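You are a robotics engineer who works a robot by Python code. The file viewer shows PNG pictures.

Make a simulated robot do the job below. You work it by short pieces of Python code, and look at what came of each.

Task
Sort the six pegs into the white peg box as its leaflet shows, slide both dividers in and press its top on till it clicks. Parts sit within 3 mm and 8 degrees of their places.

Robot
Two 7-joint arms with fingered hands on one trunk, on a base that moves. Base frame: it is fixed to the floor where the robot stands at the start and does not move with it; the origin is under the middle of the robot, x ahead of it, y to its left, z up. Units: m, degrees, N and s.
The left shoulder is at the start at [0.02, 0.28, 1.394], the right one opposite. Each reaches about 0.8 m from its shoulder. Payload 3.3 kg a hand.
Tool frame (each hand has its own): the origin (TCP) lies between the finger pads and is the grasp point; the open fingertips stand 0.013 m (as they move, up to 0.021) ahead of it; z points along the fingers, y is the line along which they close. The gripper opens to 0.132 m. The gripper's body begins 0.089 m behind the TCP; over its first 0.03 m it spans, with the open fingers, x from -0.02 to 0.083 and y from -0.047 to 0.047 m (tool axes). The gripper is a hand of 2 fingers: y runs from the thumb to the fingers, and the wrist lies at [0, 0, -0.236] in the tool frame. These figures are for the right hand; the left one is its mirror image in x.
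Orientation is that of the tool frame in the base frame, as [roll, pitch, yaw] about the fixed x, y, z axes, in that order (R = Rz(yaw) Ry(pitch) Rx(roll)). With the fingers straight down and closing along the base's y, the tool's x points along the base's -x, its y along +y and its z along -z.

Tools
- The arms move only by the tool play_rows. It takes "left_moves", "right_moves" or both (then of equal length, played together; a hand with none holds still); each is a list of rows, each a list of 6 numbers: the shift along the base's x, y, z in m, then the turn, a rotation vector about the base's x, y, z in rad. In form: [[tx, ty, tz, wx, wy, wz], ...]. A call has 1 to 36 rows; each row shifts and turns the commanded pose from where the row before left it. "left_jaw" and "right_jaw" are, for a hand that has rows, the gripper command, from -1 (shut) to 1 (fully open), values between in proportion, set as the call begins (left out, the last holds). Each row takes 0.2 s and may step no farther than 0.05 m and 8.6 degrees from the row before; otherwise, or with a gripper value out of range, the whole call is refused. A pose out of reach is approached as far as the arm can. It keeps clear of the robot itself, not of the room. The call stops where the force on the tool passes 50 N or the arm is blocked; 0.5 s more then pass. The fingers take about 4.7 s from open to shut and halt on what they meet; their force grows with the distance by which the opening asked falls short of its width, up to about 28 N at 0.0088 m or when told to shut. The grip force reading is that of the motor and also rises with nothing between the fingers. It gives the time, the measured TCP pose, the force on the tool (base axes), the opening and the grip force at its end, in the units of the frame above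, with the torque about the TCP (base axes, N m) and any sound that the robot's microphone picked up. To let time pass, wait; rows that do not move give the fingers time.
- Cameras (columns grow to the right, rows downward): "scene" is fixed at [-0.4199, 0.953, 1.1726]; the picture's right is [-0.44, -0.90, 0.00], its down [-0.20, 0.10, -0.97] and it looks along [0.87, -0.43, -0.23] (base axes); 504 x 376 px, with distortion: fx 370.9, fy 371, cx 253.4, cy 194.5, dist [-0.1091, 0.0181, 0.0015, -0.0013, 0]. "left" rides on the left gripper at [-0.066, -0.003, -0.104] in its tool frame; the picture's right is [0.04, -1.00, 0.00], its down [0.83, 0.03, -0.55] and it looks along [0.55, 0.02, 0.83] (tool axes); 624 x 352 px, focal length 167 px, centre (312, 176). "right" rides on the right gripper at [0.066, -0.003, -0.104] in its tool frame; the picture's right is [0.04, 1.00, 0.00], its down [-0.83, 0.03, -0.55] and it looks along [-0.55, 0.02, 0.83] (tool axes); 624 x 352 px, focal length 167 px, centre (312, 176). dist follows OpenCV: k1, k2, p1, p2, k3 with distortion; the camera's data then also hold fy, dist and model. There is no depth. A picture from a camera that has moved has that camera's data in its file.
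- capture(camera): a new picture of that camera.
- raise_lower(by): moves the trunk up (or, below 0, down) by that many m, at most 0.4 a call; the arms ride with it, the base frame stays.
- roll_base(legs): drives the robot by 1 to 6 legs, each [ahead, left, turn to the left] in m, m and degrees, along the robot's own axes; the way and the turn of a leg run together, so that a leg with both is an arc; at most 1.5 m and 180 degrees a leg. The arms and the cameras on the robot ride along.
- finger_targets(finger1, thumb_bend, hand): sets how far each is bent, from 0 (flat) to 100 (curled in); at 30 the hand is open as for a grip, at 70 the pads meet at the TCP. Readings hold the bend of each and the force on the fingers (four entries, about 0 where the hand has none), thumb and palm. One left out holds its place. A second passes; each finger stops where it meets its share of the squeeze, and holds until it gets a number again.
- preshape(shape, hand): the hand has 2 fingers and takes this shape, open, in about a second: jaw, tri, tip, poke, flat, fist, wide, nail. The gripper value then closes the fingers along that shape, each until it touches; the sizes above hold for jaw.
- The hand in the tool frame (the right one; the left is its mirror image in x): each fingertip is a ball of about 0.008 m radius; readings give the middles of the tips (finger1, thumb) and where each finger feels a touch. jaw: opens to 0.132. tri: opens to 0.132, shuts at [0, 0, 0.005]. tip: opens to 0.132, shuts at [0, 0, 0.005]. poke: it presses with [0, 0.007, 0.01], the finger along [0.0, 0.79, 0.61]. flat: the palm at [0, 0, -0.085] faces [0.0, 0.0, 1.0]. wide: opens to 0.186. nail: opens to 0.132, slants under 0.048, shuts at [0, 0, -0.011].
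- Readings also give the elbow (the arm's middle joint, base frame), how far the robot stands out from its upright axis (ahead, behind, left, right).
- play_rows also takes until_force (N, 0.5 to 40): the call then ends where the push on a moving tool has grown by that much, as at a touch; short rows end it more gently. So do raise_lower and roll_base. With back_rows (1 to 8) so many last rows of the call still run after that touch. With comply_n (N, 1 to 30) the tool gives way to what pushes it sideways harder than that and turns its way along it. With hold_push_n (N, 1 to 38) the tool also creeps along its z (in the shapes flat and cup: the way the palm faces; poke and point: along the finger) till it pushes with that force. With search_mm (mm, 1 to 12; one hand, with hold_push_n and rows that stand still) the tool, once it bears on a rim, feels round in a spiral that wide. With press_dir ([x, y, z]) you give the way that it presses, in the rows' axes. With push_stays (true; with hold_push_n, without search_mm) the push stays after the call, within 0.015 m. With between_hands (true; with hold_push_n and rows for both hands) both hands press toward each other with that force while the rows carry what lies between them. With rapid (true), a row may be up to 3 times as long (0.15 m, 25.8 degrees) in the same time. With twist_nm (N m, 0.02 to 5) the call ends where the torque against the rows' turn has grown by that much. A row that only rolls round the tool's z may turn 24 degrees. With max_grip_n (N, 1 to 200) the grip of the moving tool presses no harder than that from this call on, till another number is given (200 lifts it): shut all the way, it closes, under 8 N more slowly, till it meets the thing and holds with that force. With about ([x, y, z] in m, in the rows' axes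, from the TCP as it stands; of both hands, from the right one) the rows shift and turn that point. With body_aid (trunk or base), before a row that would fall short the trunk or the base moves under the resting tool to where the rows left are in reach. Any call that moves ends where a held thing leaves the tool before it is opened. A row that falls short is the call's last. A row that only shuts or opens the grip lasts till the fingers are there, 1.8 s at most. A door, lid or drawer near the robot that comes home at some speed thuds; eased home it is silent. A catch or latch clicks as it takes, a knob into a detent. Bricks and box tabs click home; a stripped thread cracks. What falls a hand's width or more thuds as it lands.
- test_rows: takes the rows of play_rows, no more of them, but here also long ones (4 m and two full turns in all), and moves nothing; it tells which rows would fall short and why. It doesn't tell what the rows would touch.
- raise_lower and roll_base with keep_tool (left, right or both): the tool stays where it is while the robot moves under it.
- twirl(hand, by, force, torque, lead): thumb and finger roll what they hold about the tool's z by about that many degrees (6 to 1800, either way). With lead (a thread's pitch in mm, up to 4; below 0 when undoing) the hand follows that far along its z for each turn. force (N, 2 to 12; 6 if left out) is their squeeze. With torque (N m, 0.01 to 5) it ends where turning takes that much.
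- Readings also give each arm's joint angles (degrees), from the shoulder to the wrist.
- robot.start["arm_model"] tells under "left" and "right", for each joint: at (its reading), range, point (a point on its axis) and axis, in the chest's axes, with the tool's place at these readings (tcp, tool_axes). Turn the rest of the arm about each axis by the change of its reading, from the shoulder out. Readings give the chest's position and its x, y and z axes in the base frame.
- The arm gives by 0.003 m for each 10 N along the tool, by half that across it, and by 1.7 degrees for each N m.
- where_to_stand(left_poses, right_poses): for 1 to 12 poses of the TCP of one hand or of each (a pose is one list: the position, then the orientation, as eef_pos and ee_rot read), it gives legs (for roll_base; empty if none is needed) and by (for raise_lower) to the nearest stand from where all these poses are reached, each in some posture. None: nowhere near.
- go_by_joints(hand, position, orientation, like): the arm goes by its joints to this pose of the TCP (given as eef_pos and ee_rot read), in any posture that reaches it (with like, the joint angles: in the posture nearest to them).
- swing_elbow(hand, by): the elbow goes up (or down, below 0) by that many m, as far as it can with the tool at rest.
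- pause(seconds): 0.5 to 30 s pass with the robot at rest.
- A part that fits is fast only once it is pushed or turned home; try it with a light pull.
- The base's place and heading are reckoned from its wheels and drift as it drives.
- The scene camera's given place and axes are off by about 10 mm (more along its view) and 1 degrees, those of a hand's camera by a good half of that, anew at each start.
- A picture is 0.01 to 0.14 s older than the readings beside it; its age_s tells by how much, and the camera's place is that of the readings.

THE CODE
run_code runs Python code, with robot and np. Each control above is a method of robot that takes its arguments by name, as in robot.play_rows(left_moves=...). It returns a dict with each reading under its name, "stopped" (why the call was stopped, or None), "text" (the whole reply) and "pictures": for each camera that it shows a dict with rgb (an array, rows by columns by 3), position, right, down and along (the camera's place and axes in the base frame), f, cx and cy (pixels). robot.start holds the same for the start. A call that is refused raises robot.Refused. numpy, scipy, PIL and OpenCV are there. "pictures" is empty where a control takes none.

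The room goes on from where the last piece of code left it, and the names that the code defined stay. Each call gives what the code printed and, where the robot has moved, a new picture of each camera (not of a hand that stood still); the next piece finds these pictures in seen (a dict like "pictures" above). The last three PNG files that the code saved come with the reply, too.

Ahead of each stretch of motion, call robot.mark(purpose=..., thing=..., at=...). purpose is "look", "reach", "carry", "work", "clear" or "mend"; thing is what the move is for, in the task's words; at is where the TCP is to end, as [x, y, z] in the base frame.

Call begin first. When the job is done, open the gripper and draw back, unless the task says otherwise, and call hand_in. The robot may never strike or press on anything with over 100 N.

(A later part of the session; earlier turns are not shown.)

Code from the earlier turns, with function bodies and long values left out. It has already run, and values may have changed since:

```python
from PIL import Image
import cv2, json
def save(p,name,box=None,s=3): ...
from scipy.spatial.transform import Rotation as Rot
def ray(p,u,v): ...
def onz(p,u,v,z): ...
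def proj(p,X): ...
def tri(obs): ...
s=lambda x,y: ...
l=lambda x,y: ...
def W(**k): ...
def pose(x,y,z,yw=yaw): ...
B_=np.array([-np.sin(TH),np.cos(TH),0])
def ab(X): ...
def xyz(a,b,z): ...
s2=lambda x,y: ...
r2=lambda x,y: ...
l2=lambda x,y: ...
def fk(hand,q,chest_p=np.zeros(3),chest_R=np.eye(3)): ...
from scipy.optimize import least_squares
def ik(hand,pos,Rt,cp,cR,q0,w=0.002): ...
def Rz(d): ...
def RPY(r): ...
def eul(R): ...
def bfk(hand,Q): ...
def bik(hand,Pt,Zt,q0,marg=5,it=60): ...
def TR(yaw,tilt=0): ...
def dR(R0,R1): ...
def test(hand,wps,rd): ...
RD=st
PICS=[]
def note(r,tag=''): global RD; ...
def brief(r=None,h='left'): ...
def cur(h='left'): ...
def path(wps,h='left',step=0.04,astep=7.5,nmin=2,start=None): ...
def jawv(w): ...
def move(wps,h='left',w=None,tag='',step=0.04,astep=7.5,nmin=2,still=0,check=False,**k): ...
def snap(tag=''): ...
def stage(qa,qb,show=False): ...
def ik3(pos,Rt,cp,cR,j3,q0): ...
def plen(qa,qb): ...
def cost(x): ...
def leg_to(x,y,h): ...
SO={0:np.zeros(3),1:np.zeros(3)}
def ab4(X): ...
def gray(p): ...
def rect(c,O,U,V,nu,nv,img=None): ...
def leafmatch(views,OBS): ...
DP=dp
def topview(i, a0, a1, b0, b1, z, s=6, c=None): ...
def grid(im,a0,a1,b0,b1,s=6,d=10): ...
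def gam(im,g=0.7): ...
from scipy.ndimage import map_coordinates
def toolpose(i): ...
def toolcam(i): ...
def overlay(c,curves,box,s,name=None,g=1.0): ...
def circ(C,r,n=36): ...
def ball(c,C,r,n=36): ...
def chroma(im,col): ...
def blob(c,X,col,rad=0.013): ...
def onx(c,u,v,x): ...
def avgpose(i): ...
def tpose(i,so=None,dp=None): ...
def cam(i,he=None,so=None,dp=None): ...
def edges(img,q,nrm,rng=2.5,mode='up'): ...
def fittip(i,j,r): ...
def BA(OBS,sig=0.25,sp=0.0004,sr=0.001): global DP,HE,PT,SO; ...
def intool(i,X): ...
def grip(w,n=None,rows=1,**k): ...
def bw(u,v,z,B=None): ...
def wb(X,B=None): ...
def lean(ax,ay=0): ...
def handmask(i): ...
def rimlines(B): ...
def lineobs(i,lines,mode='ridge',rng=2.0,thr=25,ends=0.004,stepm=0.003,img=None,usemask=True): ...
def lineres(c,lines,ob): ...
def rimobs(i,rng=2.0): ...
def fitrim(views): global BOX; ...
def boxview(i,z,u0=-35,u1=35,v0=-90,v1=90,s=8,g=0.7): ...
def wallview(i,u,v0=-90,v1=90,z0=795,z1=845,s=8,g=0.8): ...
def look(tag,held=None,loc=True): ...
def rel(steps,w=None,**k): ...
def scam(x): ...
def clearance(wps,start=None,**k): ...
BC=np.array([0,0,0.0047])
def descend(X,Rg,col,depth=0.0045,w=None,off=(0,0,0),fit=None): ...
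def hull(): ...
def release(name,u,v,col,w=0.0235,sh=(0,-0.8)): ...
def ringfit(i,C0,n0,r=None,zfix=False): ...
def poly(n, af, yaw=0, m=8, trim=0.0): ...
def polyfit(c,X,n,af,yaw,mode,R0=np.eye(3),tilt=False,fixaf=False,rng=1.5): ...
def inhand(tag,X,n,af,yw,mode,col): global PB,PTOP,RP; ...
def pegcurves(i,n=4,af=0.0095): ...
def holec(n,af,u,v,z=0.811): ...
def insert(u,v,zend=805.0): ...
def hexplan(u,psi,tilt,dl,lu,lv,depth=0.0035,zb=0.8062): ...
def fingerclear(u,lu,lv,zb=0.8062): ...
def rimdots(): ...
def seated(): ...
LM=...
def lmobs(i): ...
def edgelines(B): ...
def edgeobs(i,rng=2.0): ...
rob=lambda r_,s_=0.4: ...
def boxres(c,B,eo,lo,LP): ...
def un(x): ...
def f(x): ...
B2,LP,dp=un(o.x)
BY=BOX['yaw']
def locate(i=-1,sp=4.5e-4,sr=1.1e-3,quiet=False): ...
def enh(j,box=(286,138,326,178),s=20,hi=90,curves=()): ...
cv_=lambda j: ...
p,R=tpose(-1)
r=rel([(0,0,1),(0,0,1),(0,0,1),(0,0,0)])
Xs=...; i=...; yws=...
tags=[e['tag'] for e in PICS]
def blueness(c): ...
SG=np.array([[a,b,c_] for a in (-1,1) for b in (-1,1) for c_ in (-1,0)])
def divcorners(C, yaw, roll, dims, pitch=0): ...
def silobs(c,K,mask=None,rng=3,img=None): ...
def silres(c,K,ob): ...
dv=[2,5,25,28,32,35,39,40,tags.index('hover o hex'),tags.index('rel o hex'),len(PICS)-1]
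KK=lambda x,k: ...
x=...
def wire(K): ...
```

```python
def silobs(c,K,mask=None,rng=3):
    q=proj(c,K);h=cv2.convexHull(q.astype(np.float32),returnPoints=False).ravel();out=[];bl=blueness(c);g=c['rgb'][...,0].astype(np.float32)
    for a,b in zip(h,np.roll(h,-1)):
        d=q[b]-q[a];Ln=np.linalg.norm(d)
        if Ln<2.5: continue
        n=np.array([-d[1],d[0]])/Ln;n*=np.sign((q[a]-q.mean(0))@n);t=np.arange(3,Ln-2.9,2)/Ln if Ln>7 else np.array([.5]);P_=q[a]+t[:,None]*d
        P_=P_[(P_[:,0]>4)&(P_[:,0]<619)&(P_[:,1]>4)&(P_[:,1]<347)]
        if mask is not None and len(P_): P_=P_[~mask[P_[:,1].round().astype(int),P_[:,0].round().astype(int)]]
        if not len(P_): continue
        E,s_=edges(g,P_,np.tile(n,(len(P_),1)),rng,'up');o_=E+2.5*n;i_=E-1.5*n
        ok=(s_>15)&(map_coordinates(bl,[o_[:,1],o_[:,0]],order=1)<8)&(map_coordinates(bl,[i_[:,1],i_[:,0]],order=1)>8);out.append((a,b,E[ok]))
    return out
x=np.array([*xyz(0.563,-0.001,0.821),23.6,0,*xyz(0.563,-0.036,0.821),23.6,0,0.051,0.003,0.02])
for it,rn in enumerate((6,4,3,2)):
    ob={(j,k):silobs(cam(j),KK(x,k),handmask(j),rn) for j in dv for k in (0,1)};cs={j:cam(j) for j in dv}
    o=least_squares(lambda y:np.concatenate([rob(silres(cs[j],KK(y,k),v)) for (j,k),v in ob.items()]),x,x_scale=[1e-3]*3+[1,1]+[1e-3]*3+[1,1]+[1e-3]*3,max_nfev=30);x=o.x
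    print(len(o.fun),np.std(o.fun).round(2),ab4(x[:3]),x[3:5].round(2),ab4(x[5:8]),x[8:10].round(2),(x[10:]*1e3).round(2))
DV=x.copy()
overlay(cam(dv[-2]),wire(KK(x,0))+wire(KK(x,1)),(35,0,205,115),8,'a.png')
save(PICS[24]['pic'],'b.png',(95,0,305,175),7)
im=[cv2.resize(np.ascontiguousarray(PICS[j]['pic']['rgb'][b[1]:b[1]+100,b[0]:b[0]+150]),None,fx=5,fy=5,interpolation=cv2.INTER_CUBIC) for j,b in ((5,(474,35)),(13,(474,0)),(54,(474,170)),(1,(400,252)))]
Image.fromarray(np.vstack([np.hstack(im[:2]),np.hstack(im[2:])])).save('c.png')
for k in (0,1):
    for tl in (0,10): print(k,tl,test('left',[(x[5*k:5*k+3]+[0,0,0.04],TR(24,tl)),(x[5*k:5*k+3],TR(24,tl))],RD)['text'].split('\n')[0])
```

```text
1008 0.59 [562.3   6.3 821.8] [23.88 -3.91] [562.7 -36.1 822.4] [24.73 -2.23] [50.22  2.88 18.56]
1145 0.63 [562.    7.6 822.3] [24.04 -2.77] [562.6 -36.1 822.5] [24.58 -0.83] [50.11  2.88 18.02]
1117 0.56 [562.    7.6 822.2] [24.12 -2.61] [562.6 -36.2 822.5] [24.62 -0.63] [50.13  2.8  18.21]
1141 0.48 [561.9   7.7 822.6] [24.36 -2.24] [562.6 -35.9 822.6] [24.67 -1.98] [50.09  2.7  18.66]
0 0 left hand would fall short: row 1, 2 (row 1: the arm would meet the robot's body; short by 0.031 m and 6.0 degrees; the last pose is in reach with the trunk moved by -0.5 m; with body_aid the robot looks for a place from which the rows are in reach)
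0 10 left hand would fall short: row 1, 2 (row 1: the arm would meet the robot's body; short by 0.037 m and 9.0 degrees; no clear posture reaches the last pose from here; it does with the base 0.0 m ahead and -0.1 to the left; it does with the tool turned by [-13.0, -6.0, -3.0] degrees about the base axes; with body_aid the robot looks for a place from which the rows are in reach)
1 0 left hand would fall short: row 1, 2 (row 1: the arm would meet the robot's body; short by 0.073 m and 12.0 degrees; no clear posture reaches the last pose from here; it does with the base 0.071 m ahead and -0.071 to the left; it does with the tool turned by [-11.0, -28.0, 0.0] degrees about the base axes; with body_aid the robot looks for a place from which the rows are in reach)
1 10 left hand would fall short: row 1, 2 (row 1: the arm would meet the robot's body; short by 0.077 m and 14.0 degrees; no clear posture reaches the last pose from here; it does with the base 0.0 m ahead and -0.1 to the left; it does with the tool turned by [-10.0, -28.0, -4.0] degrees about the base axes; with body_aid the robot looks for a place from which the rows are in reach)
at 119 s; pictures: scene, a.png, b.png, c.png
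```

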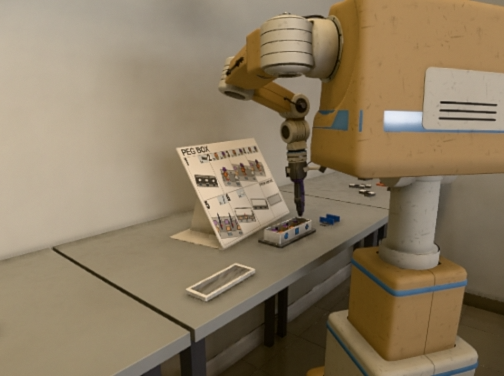

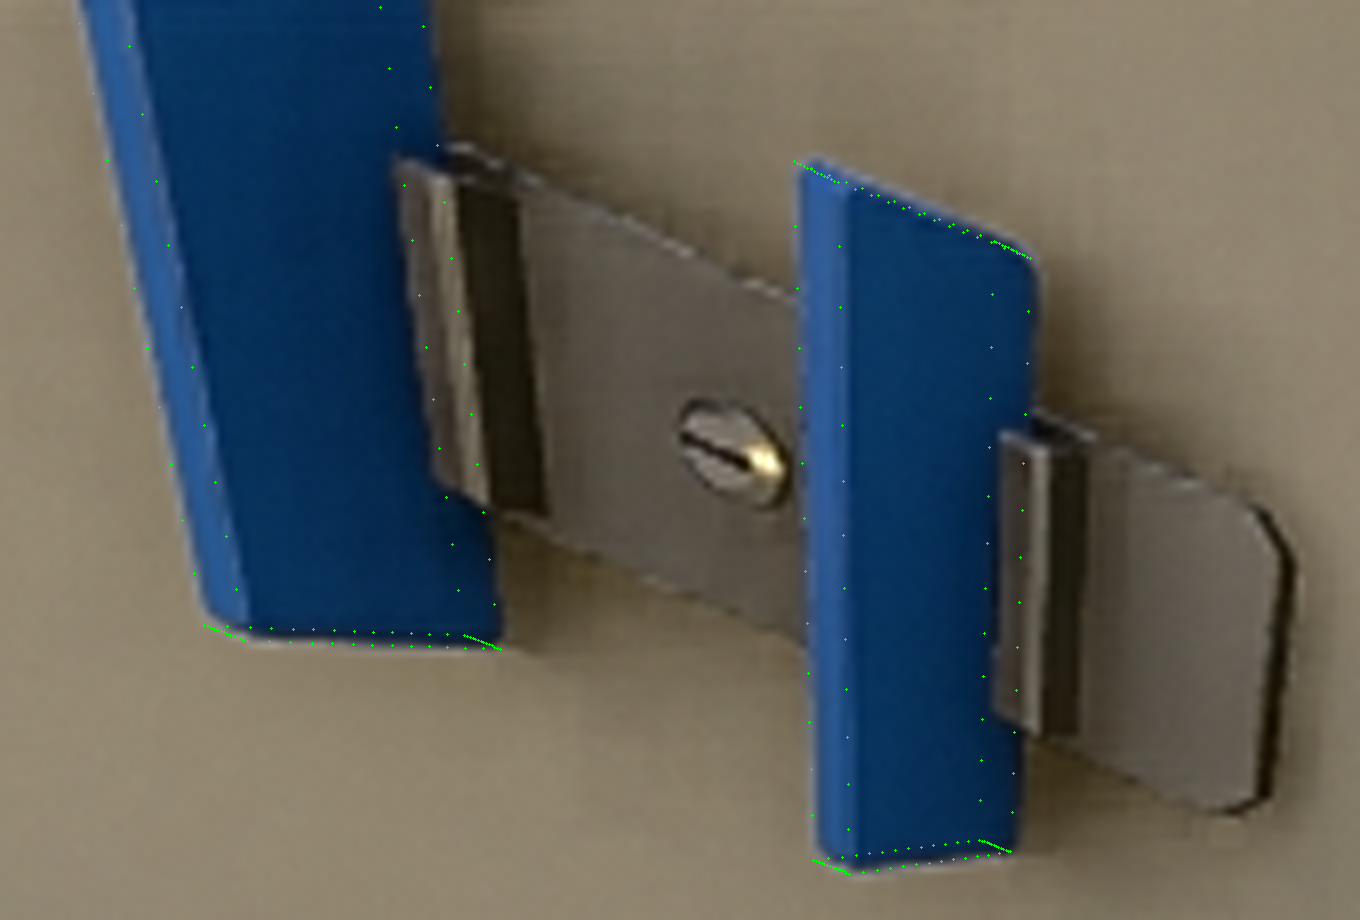

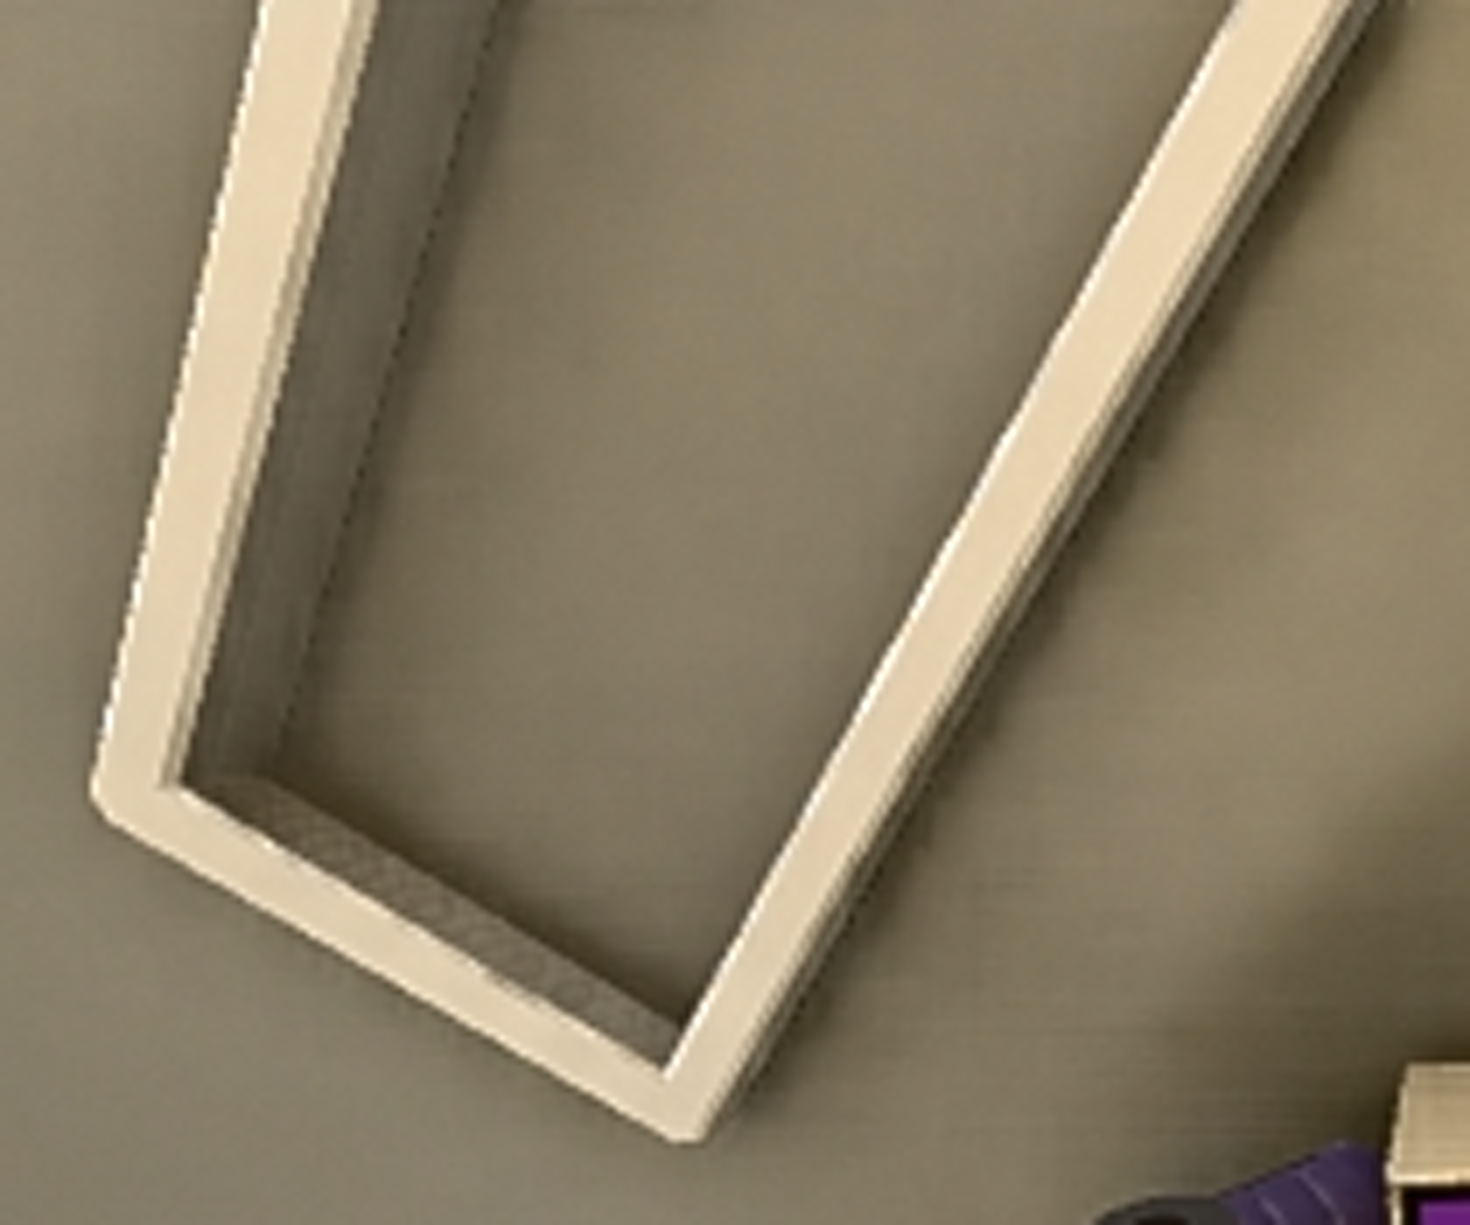

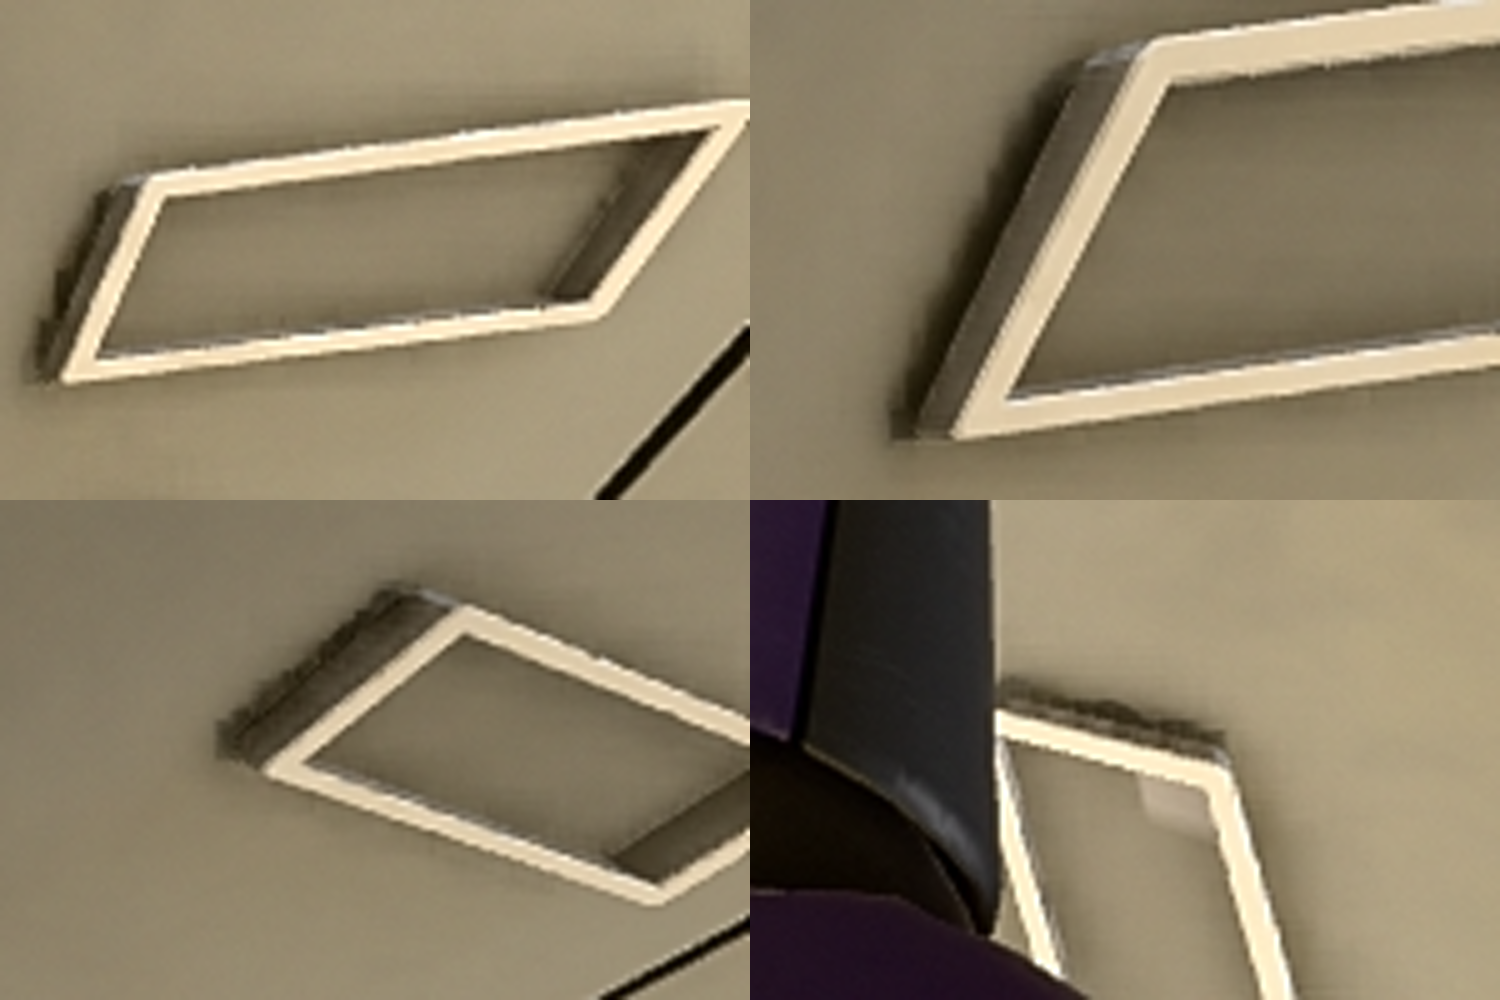

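```python
x0,y0,h0=RD['robot x, y, heading'];b2=np.array([x0,y0,0])+xyz(-0.045,-0.13,0)
D0=DV[:3].copy()
robot.mark(purpose='reach',thing='first divider',at=D0.tolist())
r=note(robot.roll_base(legs=[leg_to(b2[0],b2[1],h0)]));brief();print(r['robot x, y, heading'])
STAND=2;SO[2]=np.zeros(3)
assert not r['stopped']
r=move([(D0+[0,0,0.035],TR(24.5))],w=0.016,step=0.02,astep=6,check=True,still=1)
i=look('over div',loc=False)
overlay(cam(i),wire(KK(DV,0))+wire(KK(DV,1))+rimdots()+seated(),(215,90,624,210),4,'a.png');
```

```text
t 120.0 stopped None | pos [0.4903, 0.2197, 0.8716] rot [-180.0, 6.2, 50.3] F [0.2, 1.2, -0.2] w 0.0239 gf 0.2 q [85.6, 11.2, -107.6, 84.8, -66.8, 0.9, 136.3] chest z 1.278
[0.0988, 0.195, -12.2]
t 121.7 stopped None | pos [0.5132, 0.231, 0.8585] rot [-179.9, -0.3, 24.2] F [0.0, -0.1, 0.7] w 0.0153 gf 0.1 q [87.5, 6.5, -114.8, 80.2, -64.9, 0.8, 111.2] chest z 1.2777
    left joints allow a turn about the tool's z of : [300.0, -70.0]
at 122 s; pictures: scene, right, left, a.png
```

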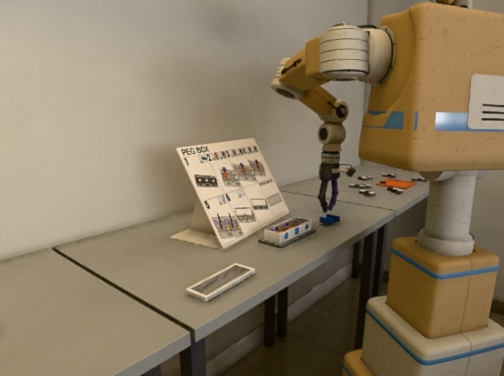

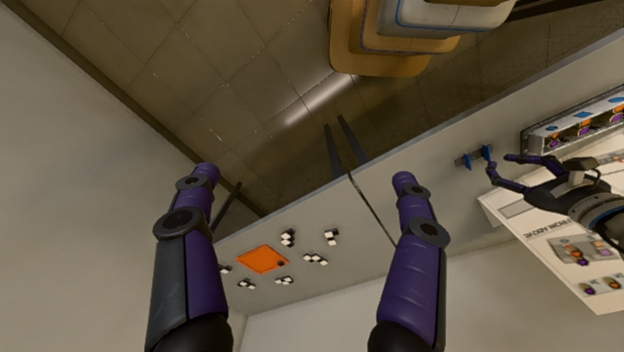

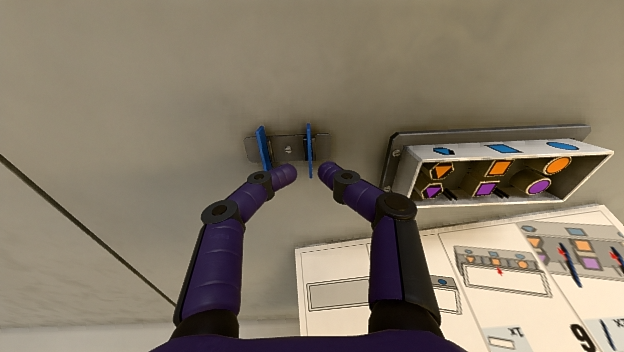

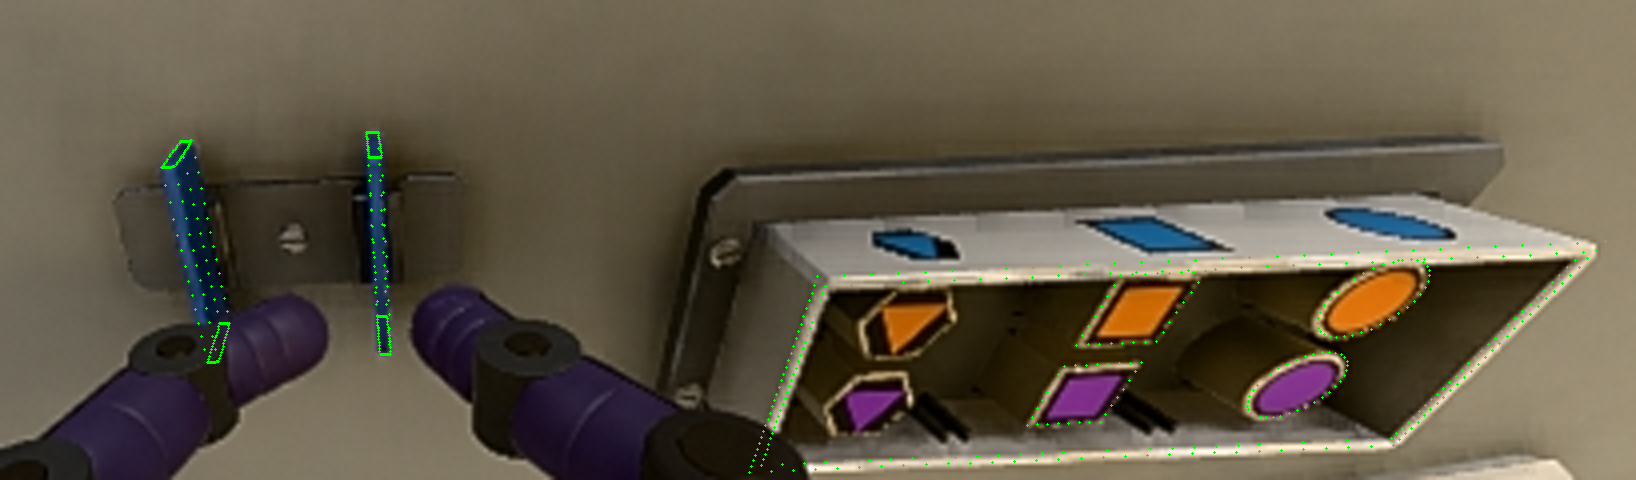

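```python
locate(i,sp=0.002,sr=0.002)
SO[2]=np.array([DP[i][0],DP[i][1],0])*0.6;locate(i)
DIM=np.array([0.0503,0.0028,0.0187])
def divfit(c,C,R,mask,sig=(2e-3,2e-3,3e-4,0.03,0.003,0.03),show=True):
    K=lambda x:(SG*[DIM[0]/2,DIM[1]/2,DIM[2]])@(R@Rot.from_rotvec(x[3:]).as_matrix()).T+C+R@x[:3];x=np.zeros(6)
    for rn in (2.5,2,1.5):
        ob=silobs(c,K(x),mask,rn)
        o=least_squares(lambda y:np.r_[rob(silres(c,K(y),ob))/0.4,y/sig],x,x_scale=sig);x=o.x
    if show: print('div',(x[:3]*1e3).round(2),np.degrees(x[3:]).round(2),[(len(E)) for _,_,E in ob])
    return C+R@x[:3],R@Rot.from_rotvec(x[3:]).as_matrix(),K(x)
C,Rd,K=divfit(cam(i),D0,RPY([-2,0,24.4]),handmask(i));print(ab4(C),eul(Rd))
Rg=TR(eul(Rd)[2])
r=move([(C-[0,0,0.0045]-Rg@BC,Rg)],step=0.012,start=tpose(i),still=1)
i=look('at div');C,Rd,K=divfit(cam(i),D0,Rd,handmask(i));print(ab4(C),eul(Rd),intool(i,C))
overlay(cam(i),wire(K),(250,125,370,215),12,'a.png');
```

```text
dp [-0.31 -1.4   0.88 -0.53 -0.65  1.32] [(52, 0.1), (45, -0.0), (12, 0.1), (11, 0.1), (16, 0.2), (16, -0.6)] ['pr', 'or', 'ps', 'os', 'ph', 'oh']
dp [-0.13 -0.26  0.44  0.41 -0.06  1.05] [(52, 0.1), (45, -0.1), (12, 0.0), (11, 0.0), (16, 0.2), (16, -0.6)] ['pr', 'or', 'ps', 'os', 'ph', 'oh']
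div [0.07 0.25 0.05] [-6.7  -0.01  0.47] [2, 11, 1, 1, 12]
[562.    7.9 822.6] [-8.69554683  0.03513381 24.86700632]
t 123.1 stopped None | pos [0.5101, 0.2307, 0.8221] rot [-179.9, 0.2, 25.0] F [-0.4, 1.0, 0.4] w 0.0153 gf 0.1 q [82.5, 5.4, -116.7, 74.9, -61.4, -0.8, 108.3] chest z 1.2777
    left joints allow a turn about the tool's z of : [300.0, -80.0]
dp [ 0.44 -0.13  0.06 -0.16  0.07  0.52] [(38, -0.0), (48, 0.2), (8, 0.4), (7, -1.4), (2, 0.0), (1, -0.4)] ['pr', 'ps', 'os', 'ph', 'oh']
div [-0.42 -1.17 -0.16] [ 5.02  0.02 -1.95] [1, 5, 6, 1, 2, 18]
[561.5   6.5 822.6] [-3.66984148 -0.15122335 22.92516174] [ 1.84 -0.28 -0.57]
at 123 s; pictures: scene, left, a.png
```

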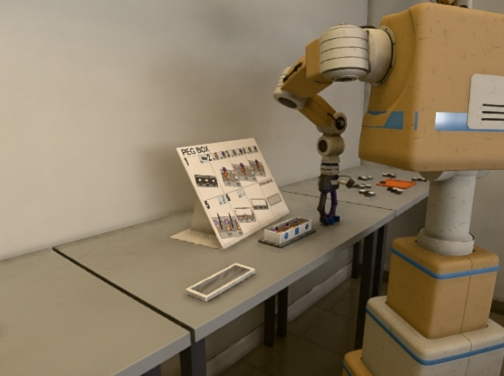

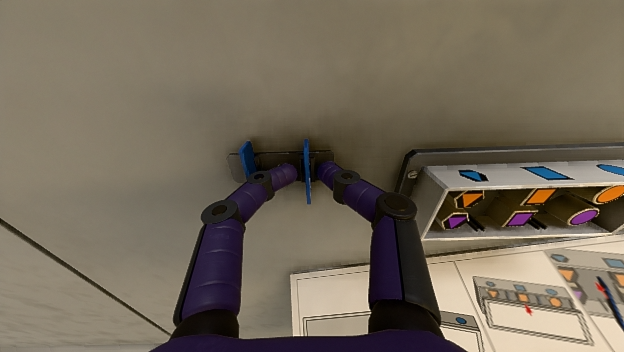

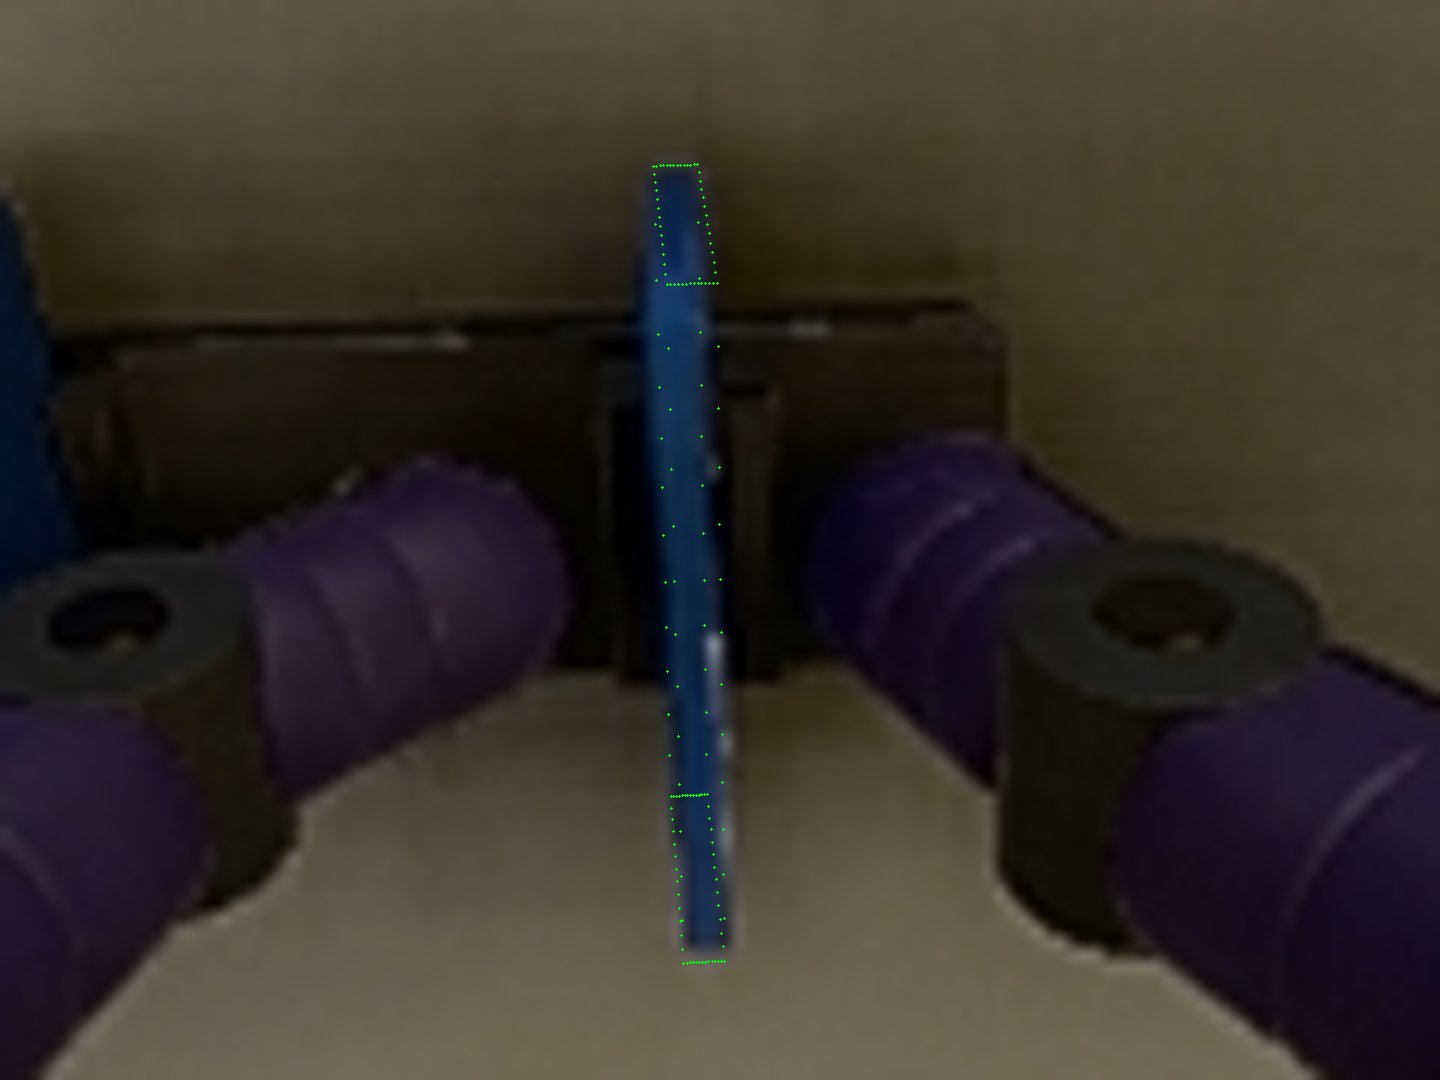

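```python
grip(0,10,rows=3)
ig=look('grip div');print(intool(ig,D0))
slot=bw(0,0.0272,0.83)
robot.mark(purpose='carry',thing='first divider',at=(slot+[0,0,0.005]).tolist())
r=rel([(0,0,4),(0,0,8),(0,0,15),(2,4,15)],until_force=8)
i=look('lifted div')
p,R=tpose(ig);DC=R.T@(D0-p);DR=R.T@Rz(24.4)
Kt=(SG*[DIM[0]/2,DIM[1]/2,DIM[2]])@DR.T+DC
Image.fromarray(np.hstack([overlay(toolcam(j),wire(Kt),(285,130,335,212),14,None,0.8) for j in (ig,i)])).save('a.png')
rr=robot.capture(camera='right')['pictures']['right'];ss=robot.capture(camera='scene')['pictures']['scene']
save(ss,'b.png',(295,180,365,235),14)
```

```text
t 124.6 stopped None | pos [0.5103, 0.2307, 0.8224] rot [-179.9, 0.1, 25.0] F [-0.9, -0.5, 0.0] w 0.0 gf 10.2 q [82.6, 5.4, -116.7, 74.9, -61.4, -0.8, 108.4] chest z 1.2777
    left_mean force : [-0.2, 0.11, 0.08]
    left_touch : [[0.0001, 0.0023, 0.005], [-0.001, -0.001, 0.0045]]
    right_mean force : [0.08, 0.04, -0.14]
    left joints allow a turn about the tool's z of : [300.0, -80.0]
   tips [[-0.0003, 0.008, 0.0048], [-0.0007, -0.0069, 0.0038]] [9.4, 0.1, 0.0, 0.0, 9.1, 0.0] [70.0, 70.0]
dp [ 0.41 -0.05 -0.03 -0.47  0.03  0.51] [(38, -0.0), (48, 0.2), (8, 0.4), (7, -1.3), (2, 0.1), (1, -0.3)] ['pr', 'ps', 'os', 'ph', 'oh']
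[ 2.02 -1.47 -0.35]
t 126.7 stopped None | pos [0.511, 0.2352, 0.8655] rot [-179.8, 0.1, 25.3] F [0.2, 0.2, -0.4] w 0.0 gf 10.4 q [88.6, 8.1, -114.8, 82.6, -64.8, 1.1, 112.8] chest z 1.2783
    left_touch : [[0.0006, 0.0024, 0.0056], [-0.0005, -0.0007, 0.0048]]
    left joints allow a turn about the tool's z of : [300.0, -70.0]
dp [ 0.15  0.67  0.89  0.23 -0.33  0.83] [(52, 0.0), (42, -0.1), (12, 0.3), (12, -0.6), (16, 0.1), (16, -0.6)] ['pr', 'or', 'ps', 'os', 'ph', 'oh']
at 127 s; pictures: scene, left, a.png, b.png
```

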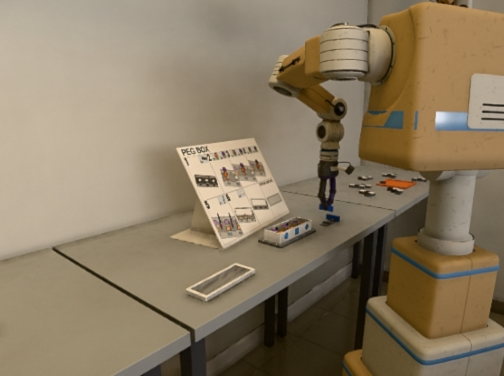

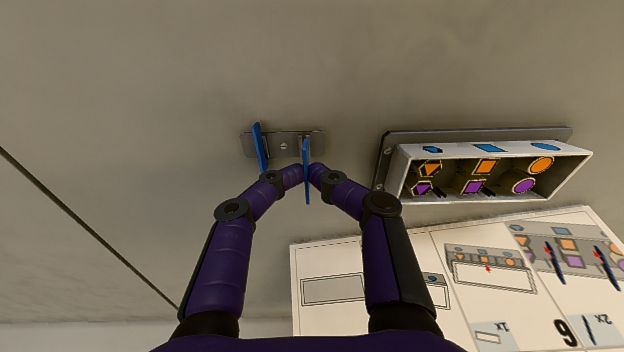

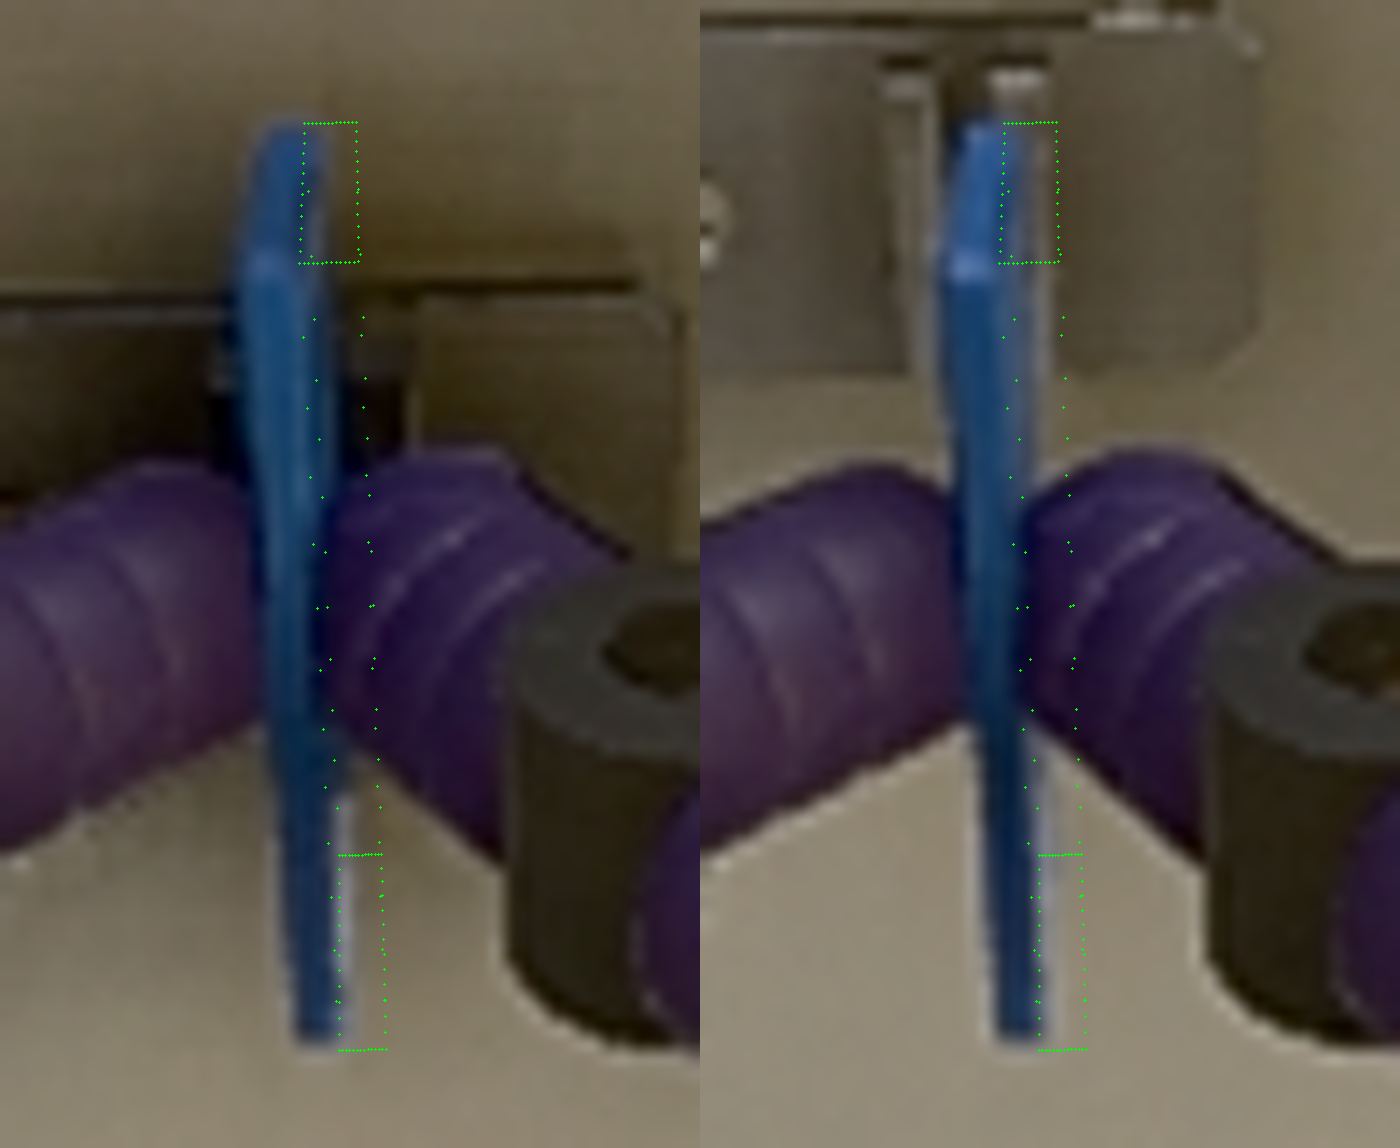

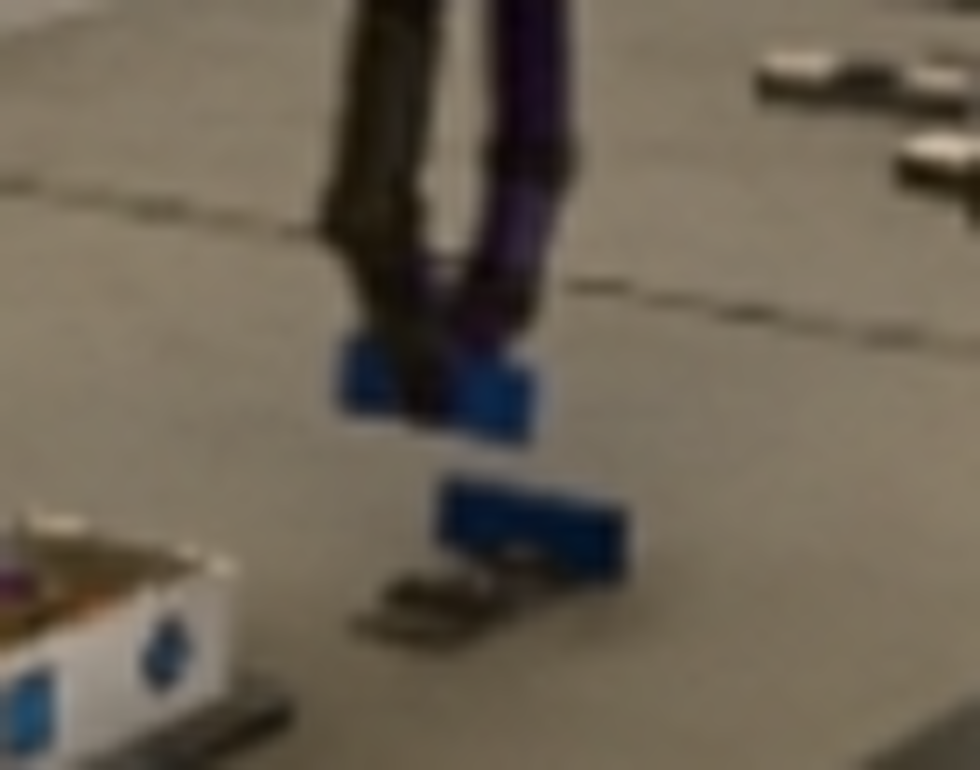

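```python
def divhand(i,pts,box=(285,130),s=14):
    global DC,DR
    tc=toolcam(i);uv=np.array(pts)/s+box-0.5
    Pm=np.array([[-DIM[0]/2,0,-DIM[2]],[-DIM[0]/2,0,0],[DIM[0]/2,0,0],[DIM[0]/2,DIM[1]/2,-DIM[2]]])[:len(pts)]
    g=lambda x:(DC+DR@[0,x[0],0],DR@Rot.from_rotvec([x[1],0,x[2]]).as_matrix())
    o=least_squares(lambda x:(proj(tc,Pm@g(x)[1].T+g(x)[0])-uv)[:,0],np.zeros(3),x_scale=[1e-3,.02,.02]);DC,DR=g(o.x)
    print((DC*1e3).round(2),eul(DR.T).round(2),(proj(tc,Pm@DR.T+DC)-uv).round(2).tolist())
divhand(i,[(292,120),(272,265),(318,1045),(354,855)])
def divK(): return (SG*[DIM[0]/2,DIM[1]/2,DIM[2]])@DR.T+DC
def divstate(i):
    p,R=tpose(i);DB=DC+DR@[0,0,-DIM[2]];b=wb(p+R@DB);e=eul(Rz(-BY)@R@DR);print('div bottom',b,e.round(2));return b,e
def divcur(i):
    p,R=tpose(i);return wire(divK()@R.T+p)
def ribs(v): return [np.linspace(bw(u,v/1e3+d,0.811),bw(u,v/1e3+d,0.829),12) for u in (0.0238,-0.0238) for d in (-0.003,0.003)]
Rt=Rz(BY)@DR.T;DB=DC+DR@[0,0,-DIM[2]];pt=bw(0,0.0272,0.8395)-Rt@DB
wps=[(pt+[0,0,0.012]-0.1*B_,Rt),(pt+[0,0,0.009]-0.015*B_,Rt),(pt,Rt)]
r=move(wps,step=0.03,start=tpose(i),check=True,still=1)
i=look('hover div',divK());divstate(i)
overlay(cam(i),divcur(i)+ribs(27.2)+rimdots(),(245,105,375,210),11,'a.png',0.7);
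```

```text
[ 2.    1.21 -0.36] [177.9    0.19   0.43] [[0.06, 0.31], [-0.05, -0.03], [0.06, 0.46], [-0.07, 0.06]]
t 129.4 stopped None | pos [0.4528, 0.4314, 0.856] rot [178.0, 0.2, 24.9] F [0.9, 0.1, 0.5] w 0.0 gf 9.9 q [89.8, 48.7, -121.7, 119.1, -59.1, -16.0, 103.1] chest z 1.2784
    left_touch : [[0.0, 0.0021, 0.0047], [-0.0003, -0.001, 0.0048]]
    left joints allow a turn about the tool's z of : [280.0, -70.0]
dp [ 0.11 -0.13  0.15 -0.52 -0.22  0.82] [(49, 0.1), (7, 0.2), (16, -0.2), (16, -0.0), (12, -0.2), (13, -0.1)] ['or', 'os', 'ph', 'oh']
div bottom [  0.08  27.24 837.9 ] [-0.01 -0.03  0.04]
at 129 s; pictures: scene, left, a.png
```

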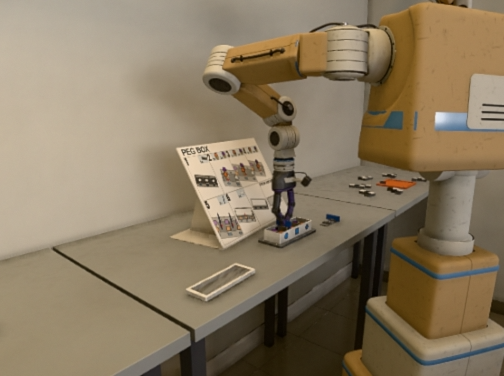

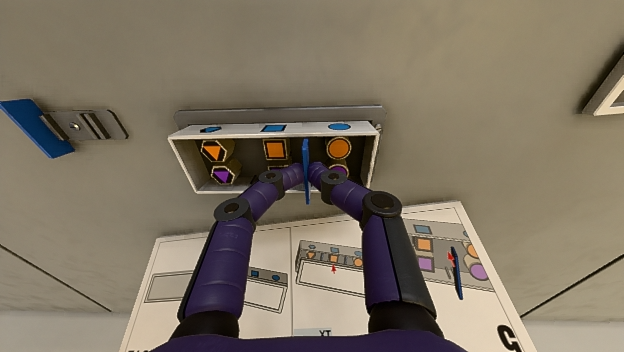

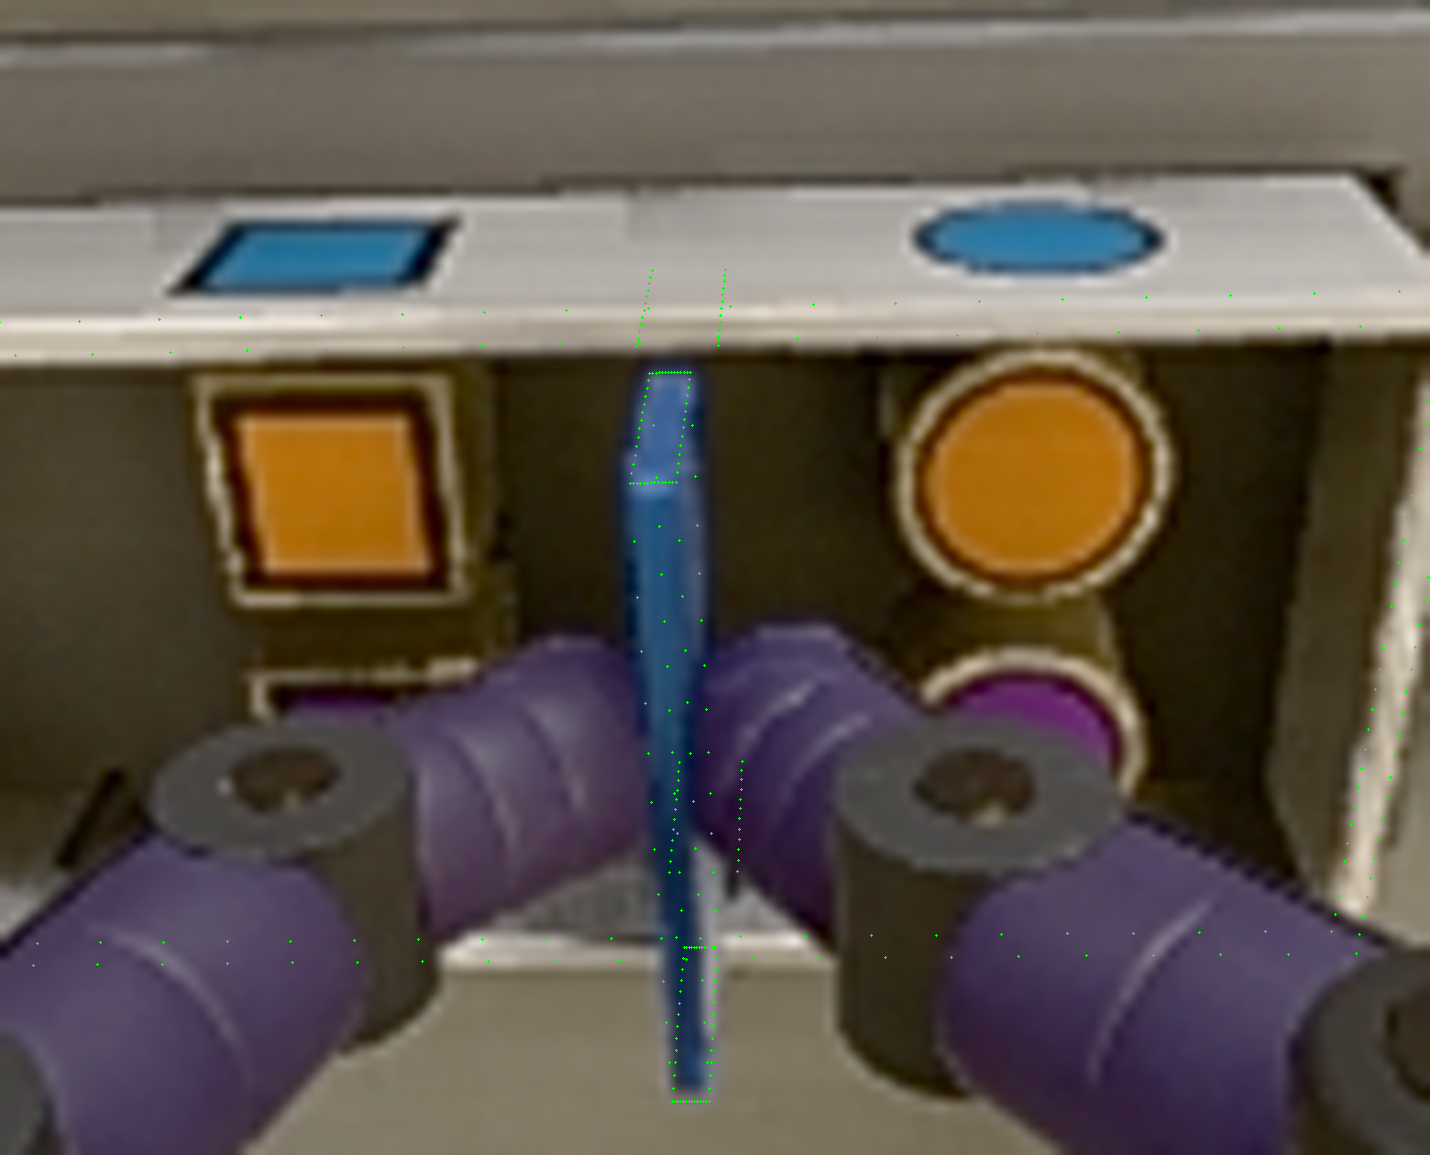

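```python
r=rel([(0.2,0,-1),(0,0,-2),(0,0,-2),(0,0,-1.5)],until_force=3)
i=look('pre div',divK());b,e=divstate(i)
overlay(cam(i),divcur(i)+ribs(27.2),(265,115,355,210),9,'a.png',0.7)
if not r['stopped'] and abs(b[1]-27.2)<1.2:
    dz=817-b[2]+1
    r=rel([(0,(27.2-b[1])*0.6,-1),(0,0,dz*.12),(0,0,dz*.18),(0,0,dz*.25),(0,0,dz*.25),(0,0,dz*.2)],until_force=4)
    i=look('in div',divK());b,e=divstate(i)
    overlay(cam(i),divcur(i)+ribs(27.2),(265,115,355,210),11,'b.png',0.7)
```

```text
t 130.7 stopped None | pos [0.4531, 0.4293, 0.8505] rot [178.0, 0.2, 24.9] F [-0.3, 0.4, -0.4] w 0.0 gf 9.3 q [88.7, 48.3, -121.8, 118.0, -58.3, -16.4, 102.3] chest z 1.2784
    left_touch : [[0.0, 0.0019, 0.0048], [0.0, -0.001, 0.0053]]
    left joints allow a turn about the tool's z of : [280.0, -70.0]
dp [ 0.15  0.95  0.37 -0.28 -0.22  0.56] [(47, 0.1), (8, 0.1), (16, -0.2), (16, -0.0), (12, -0.2), (12, 0.0)] ['or', 'os', 'ph', 'oh']
div bottom [  0.29  25.86 831.99] [0.   0.02 0.07]
at 131 s; pictures: scene, left, a.png
```

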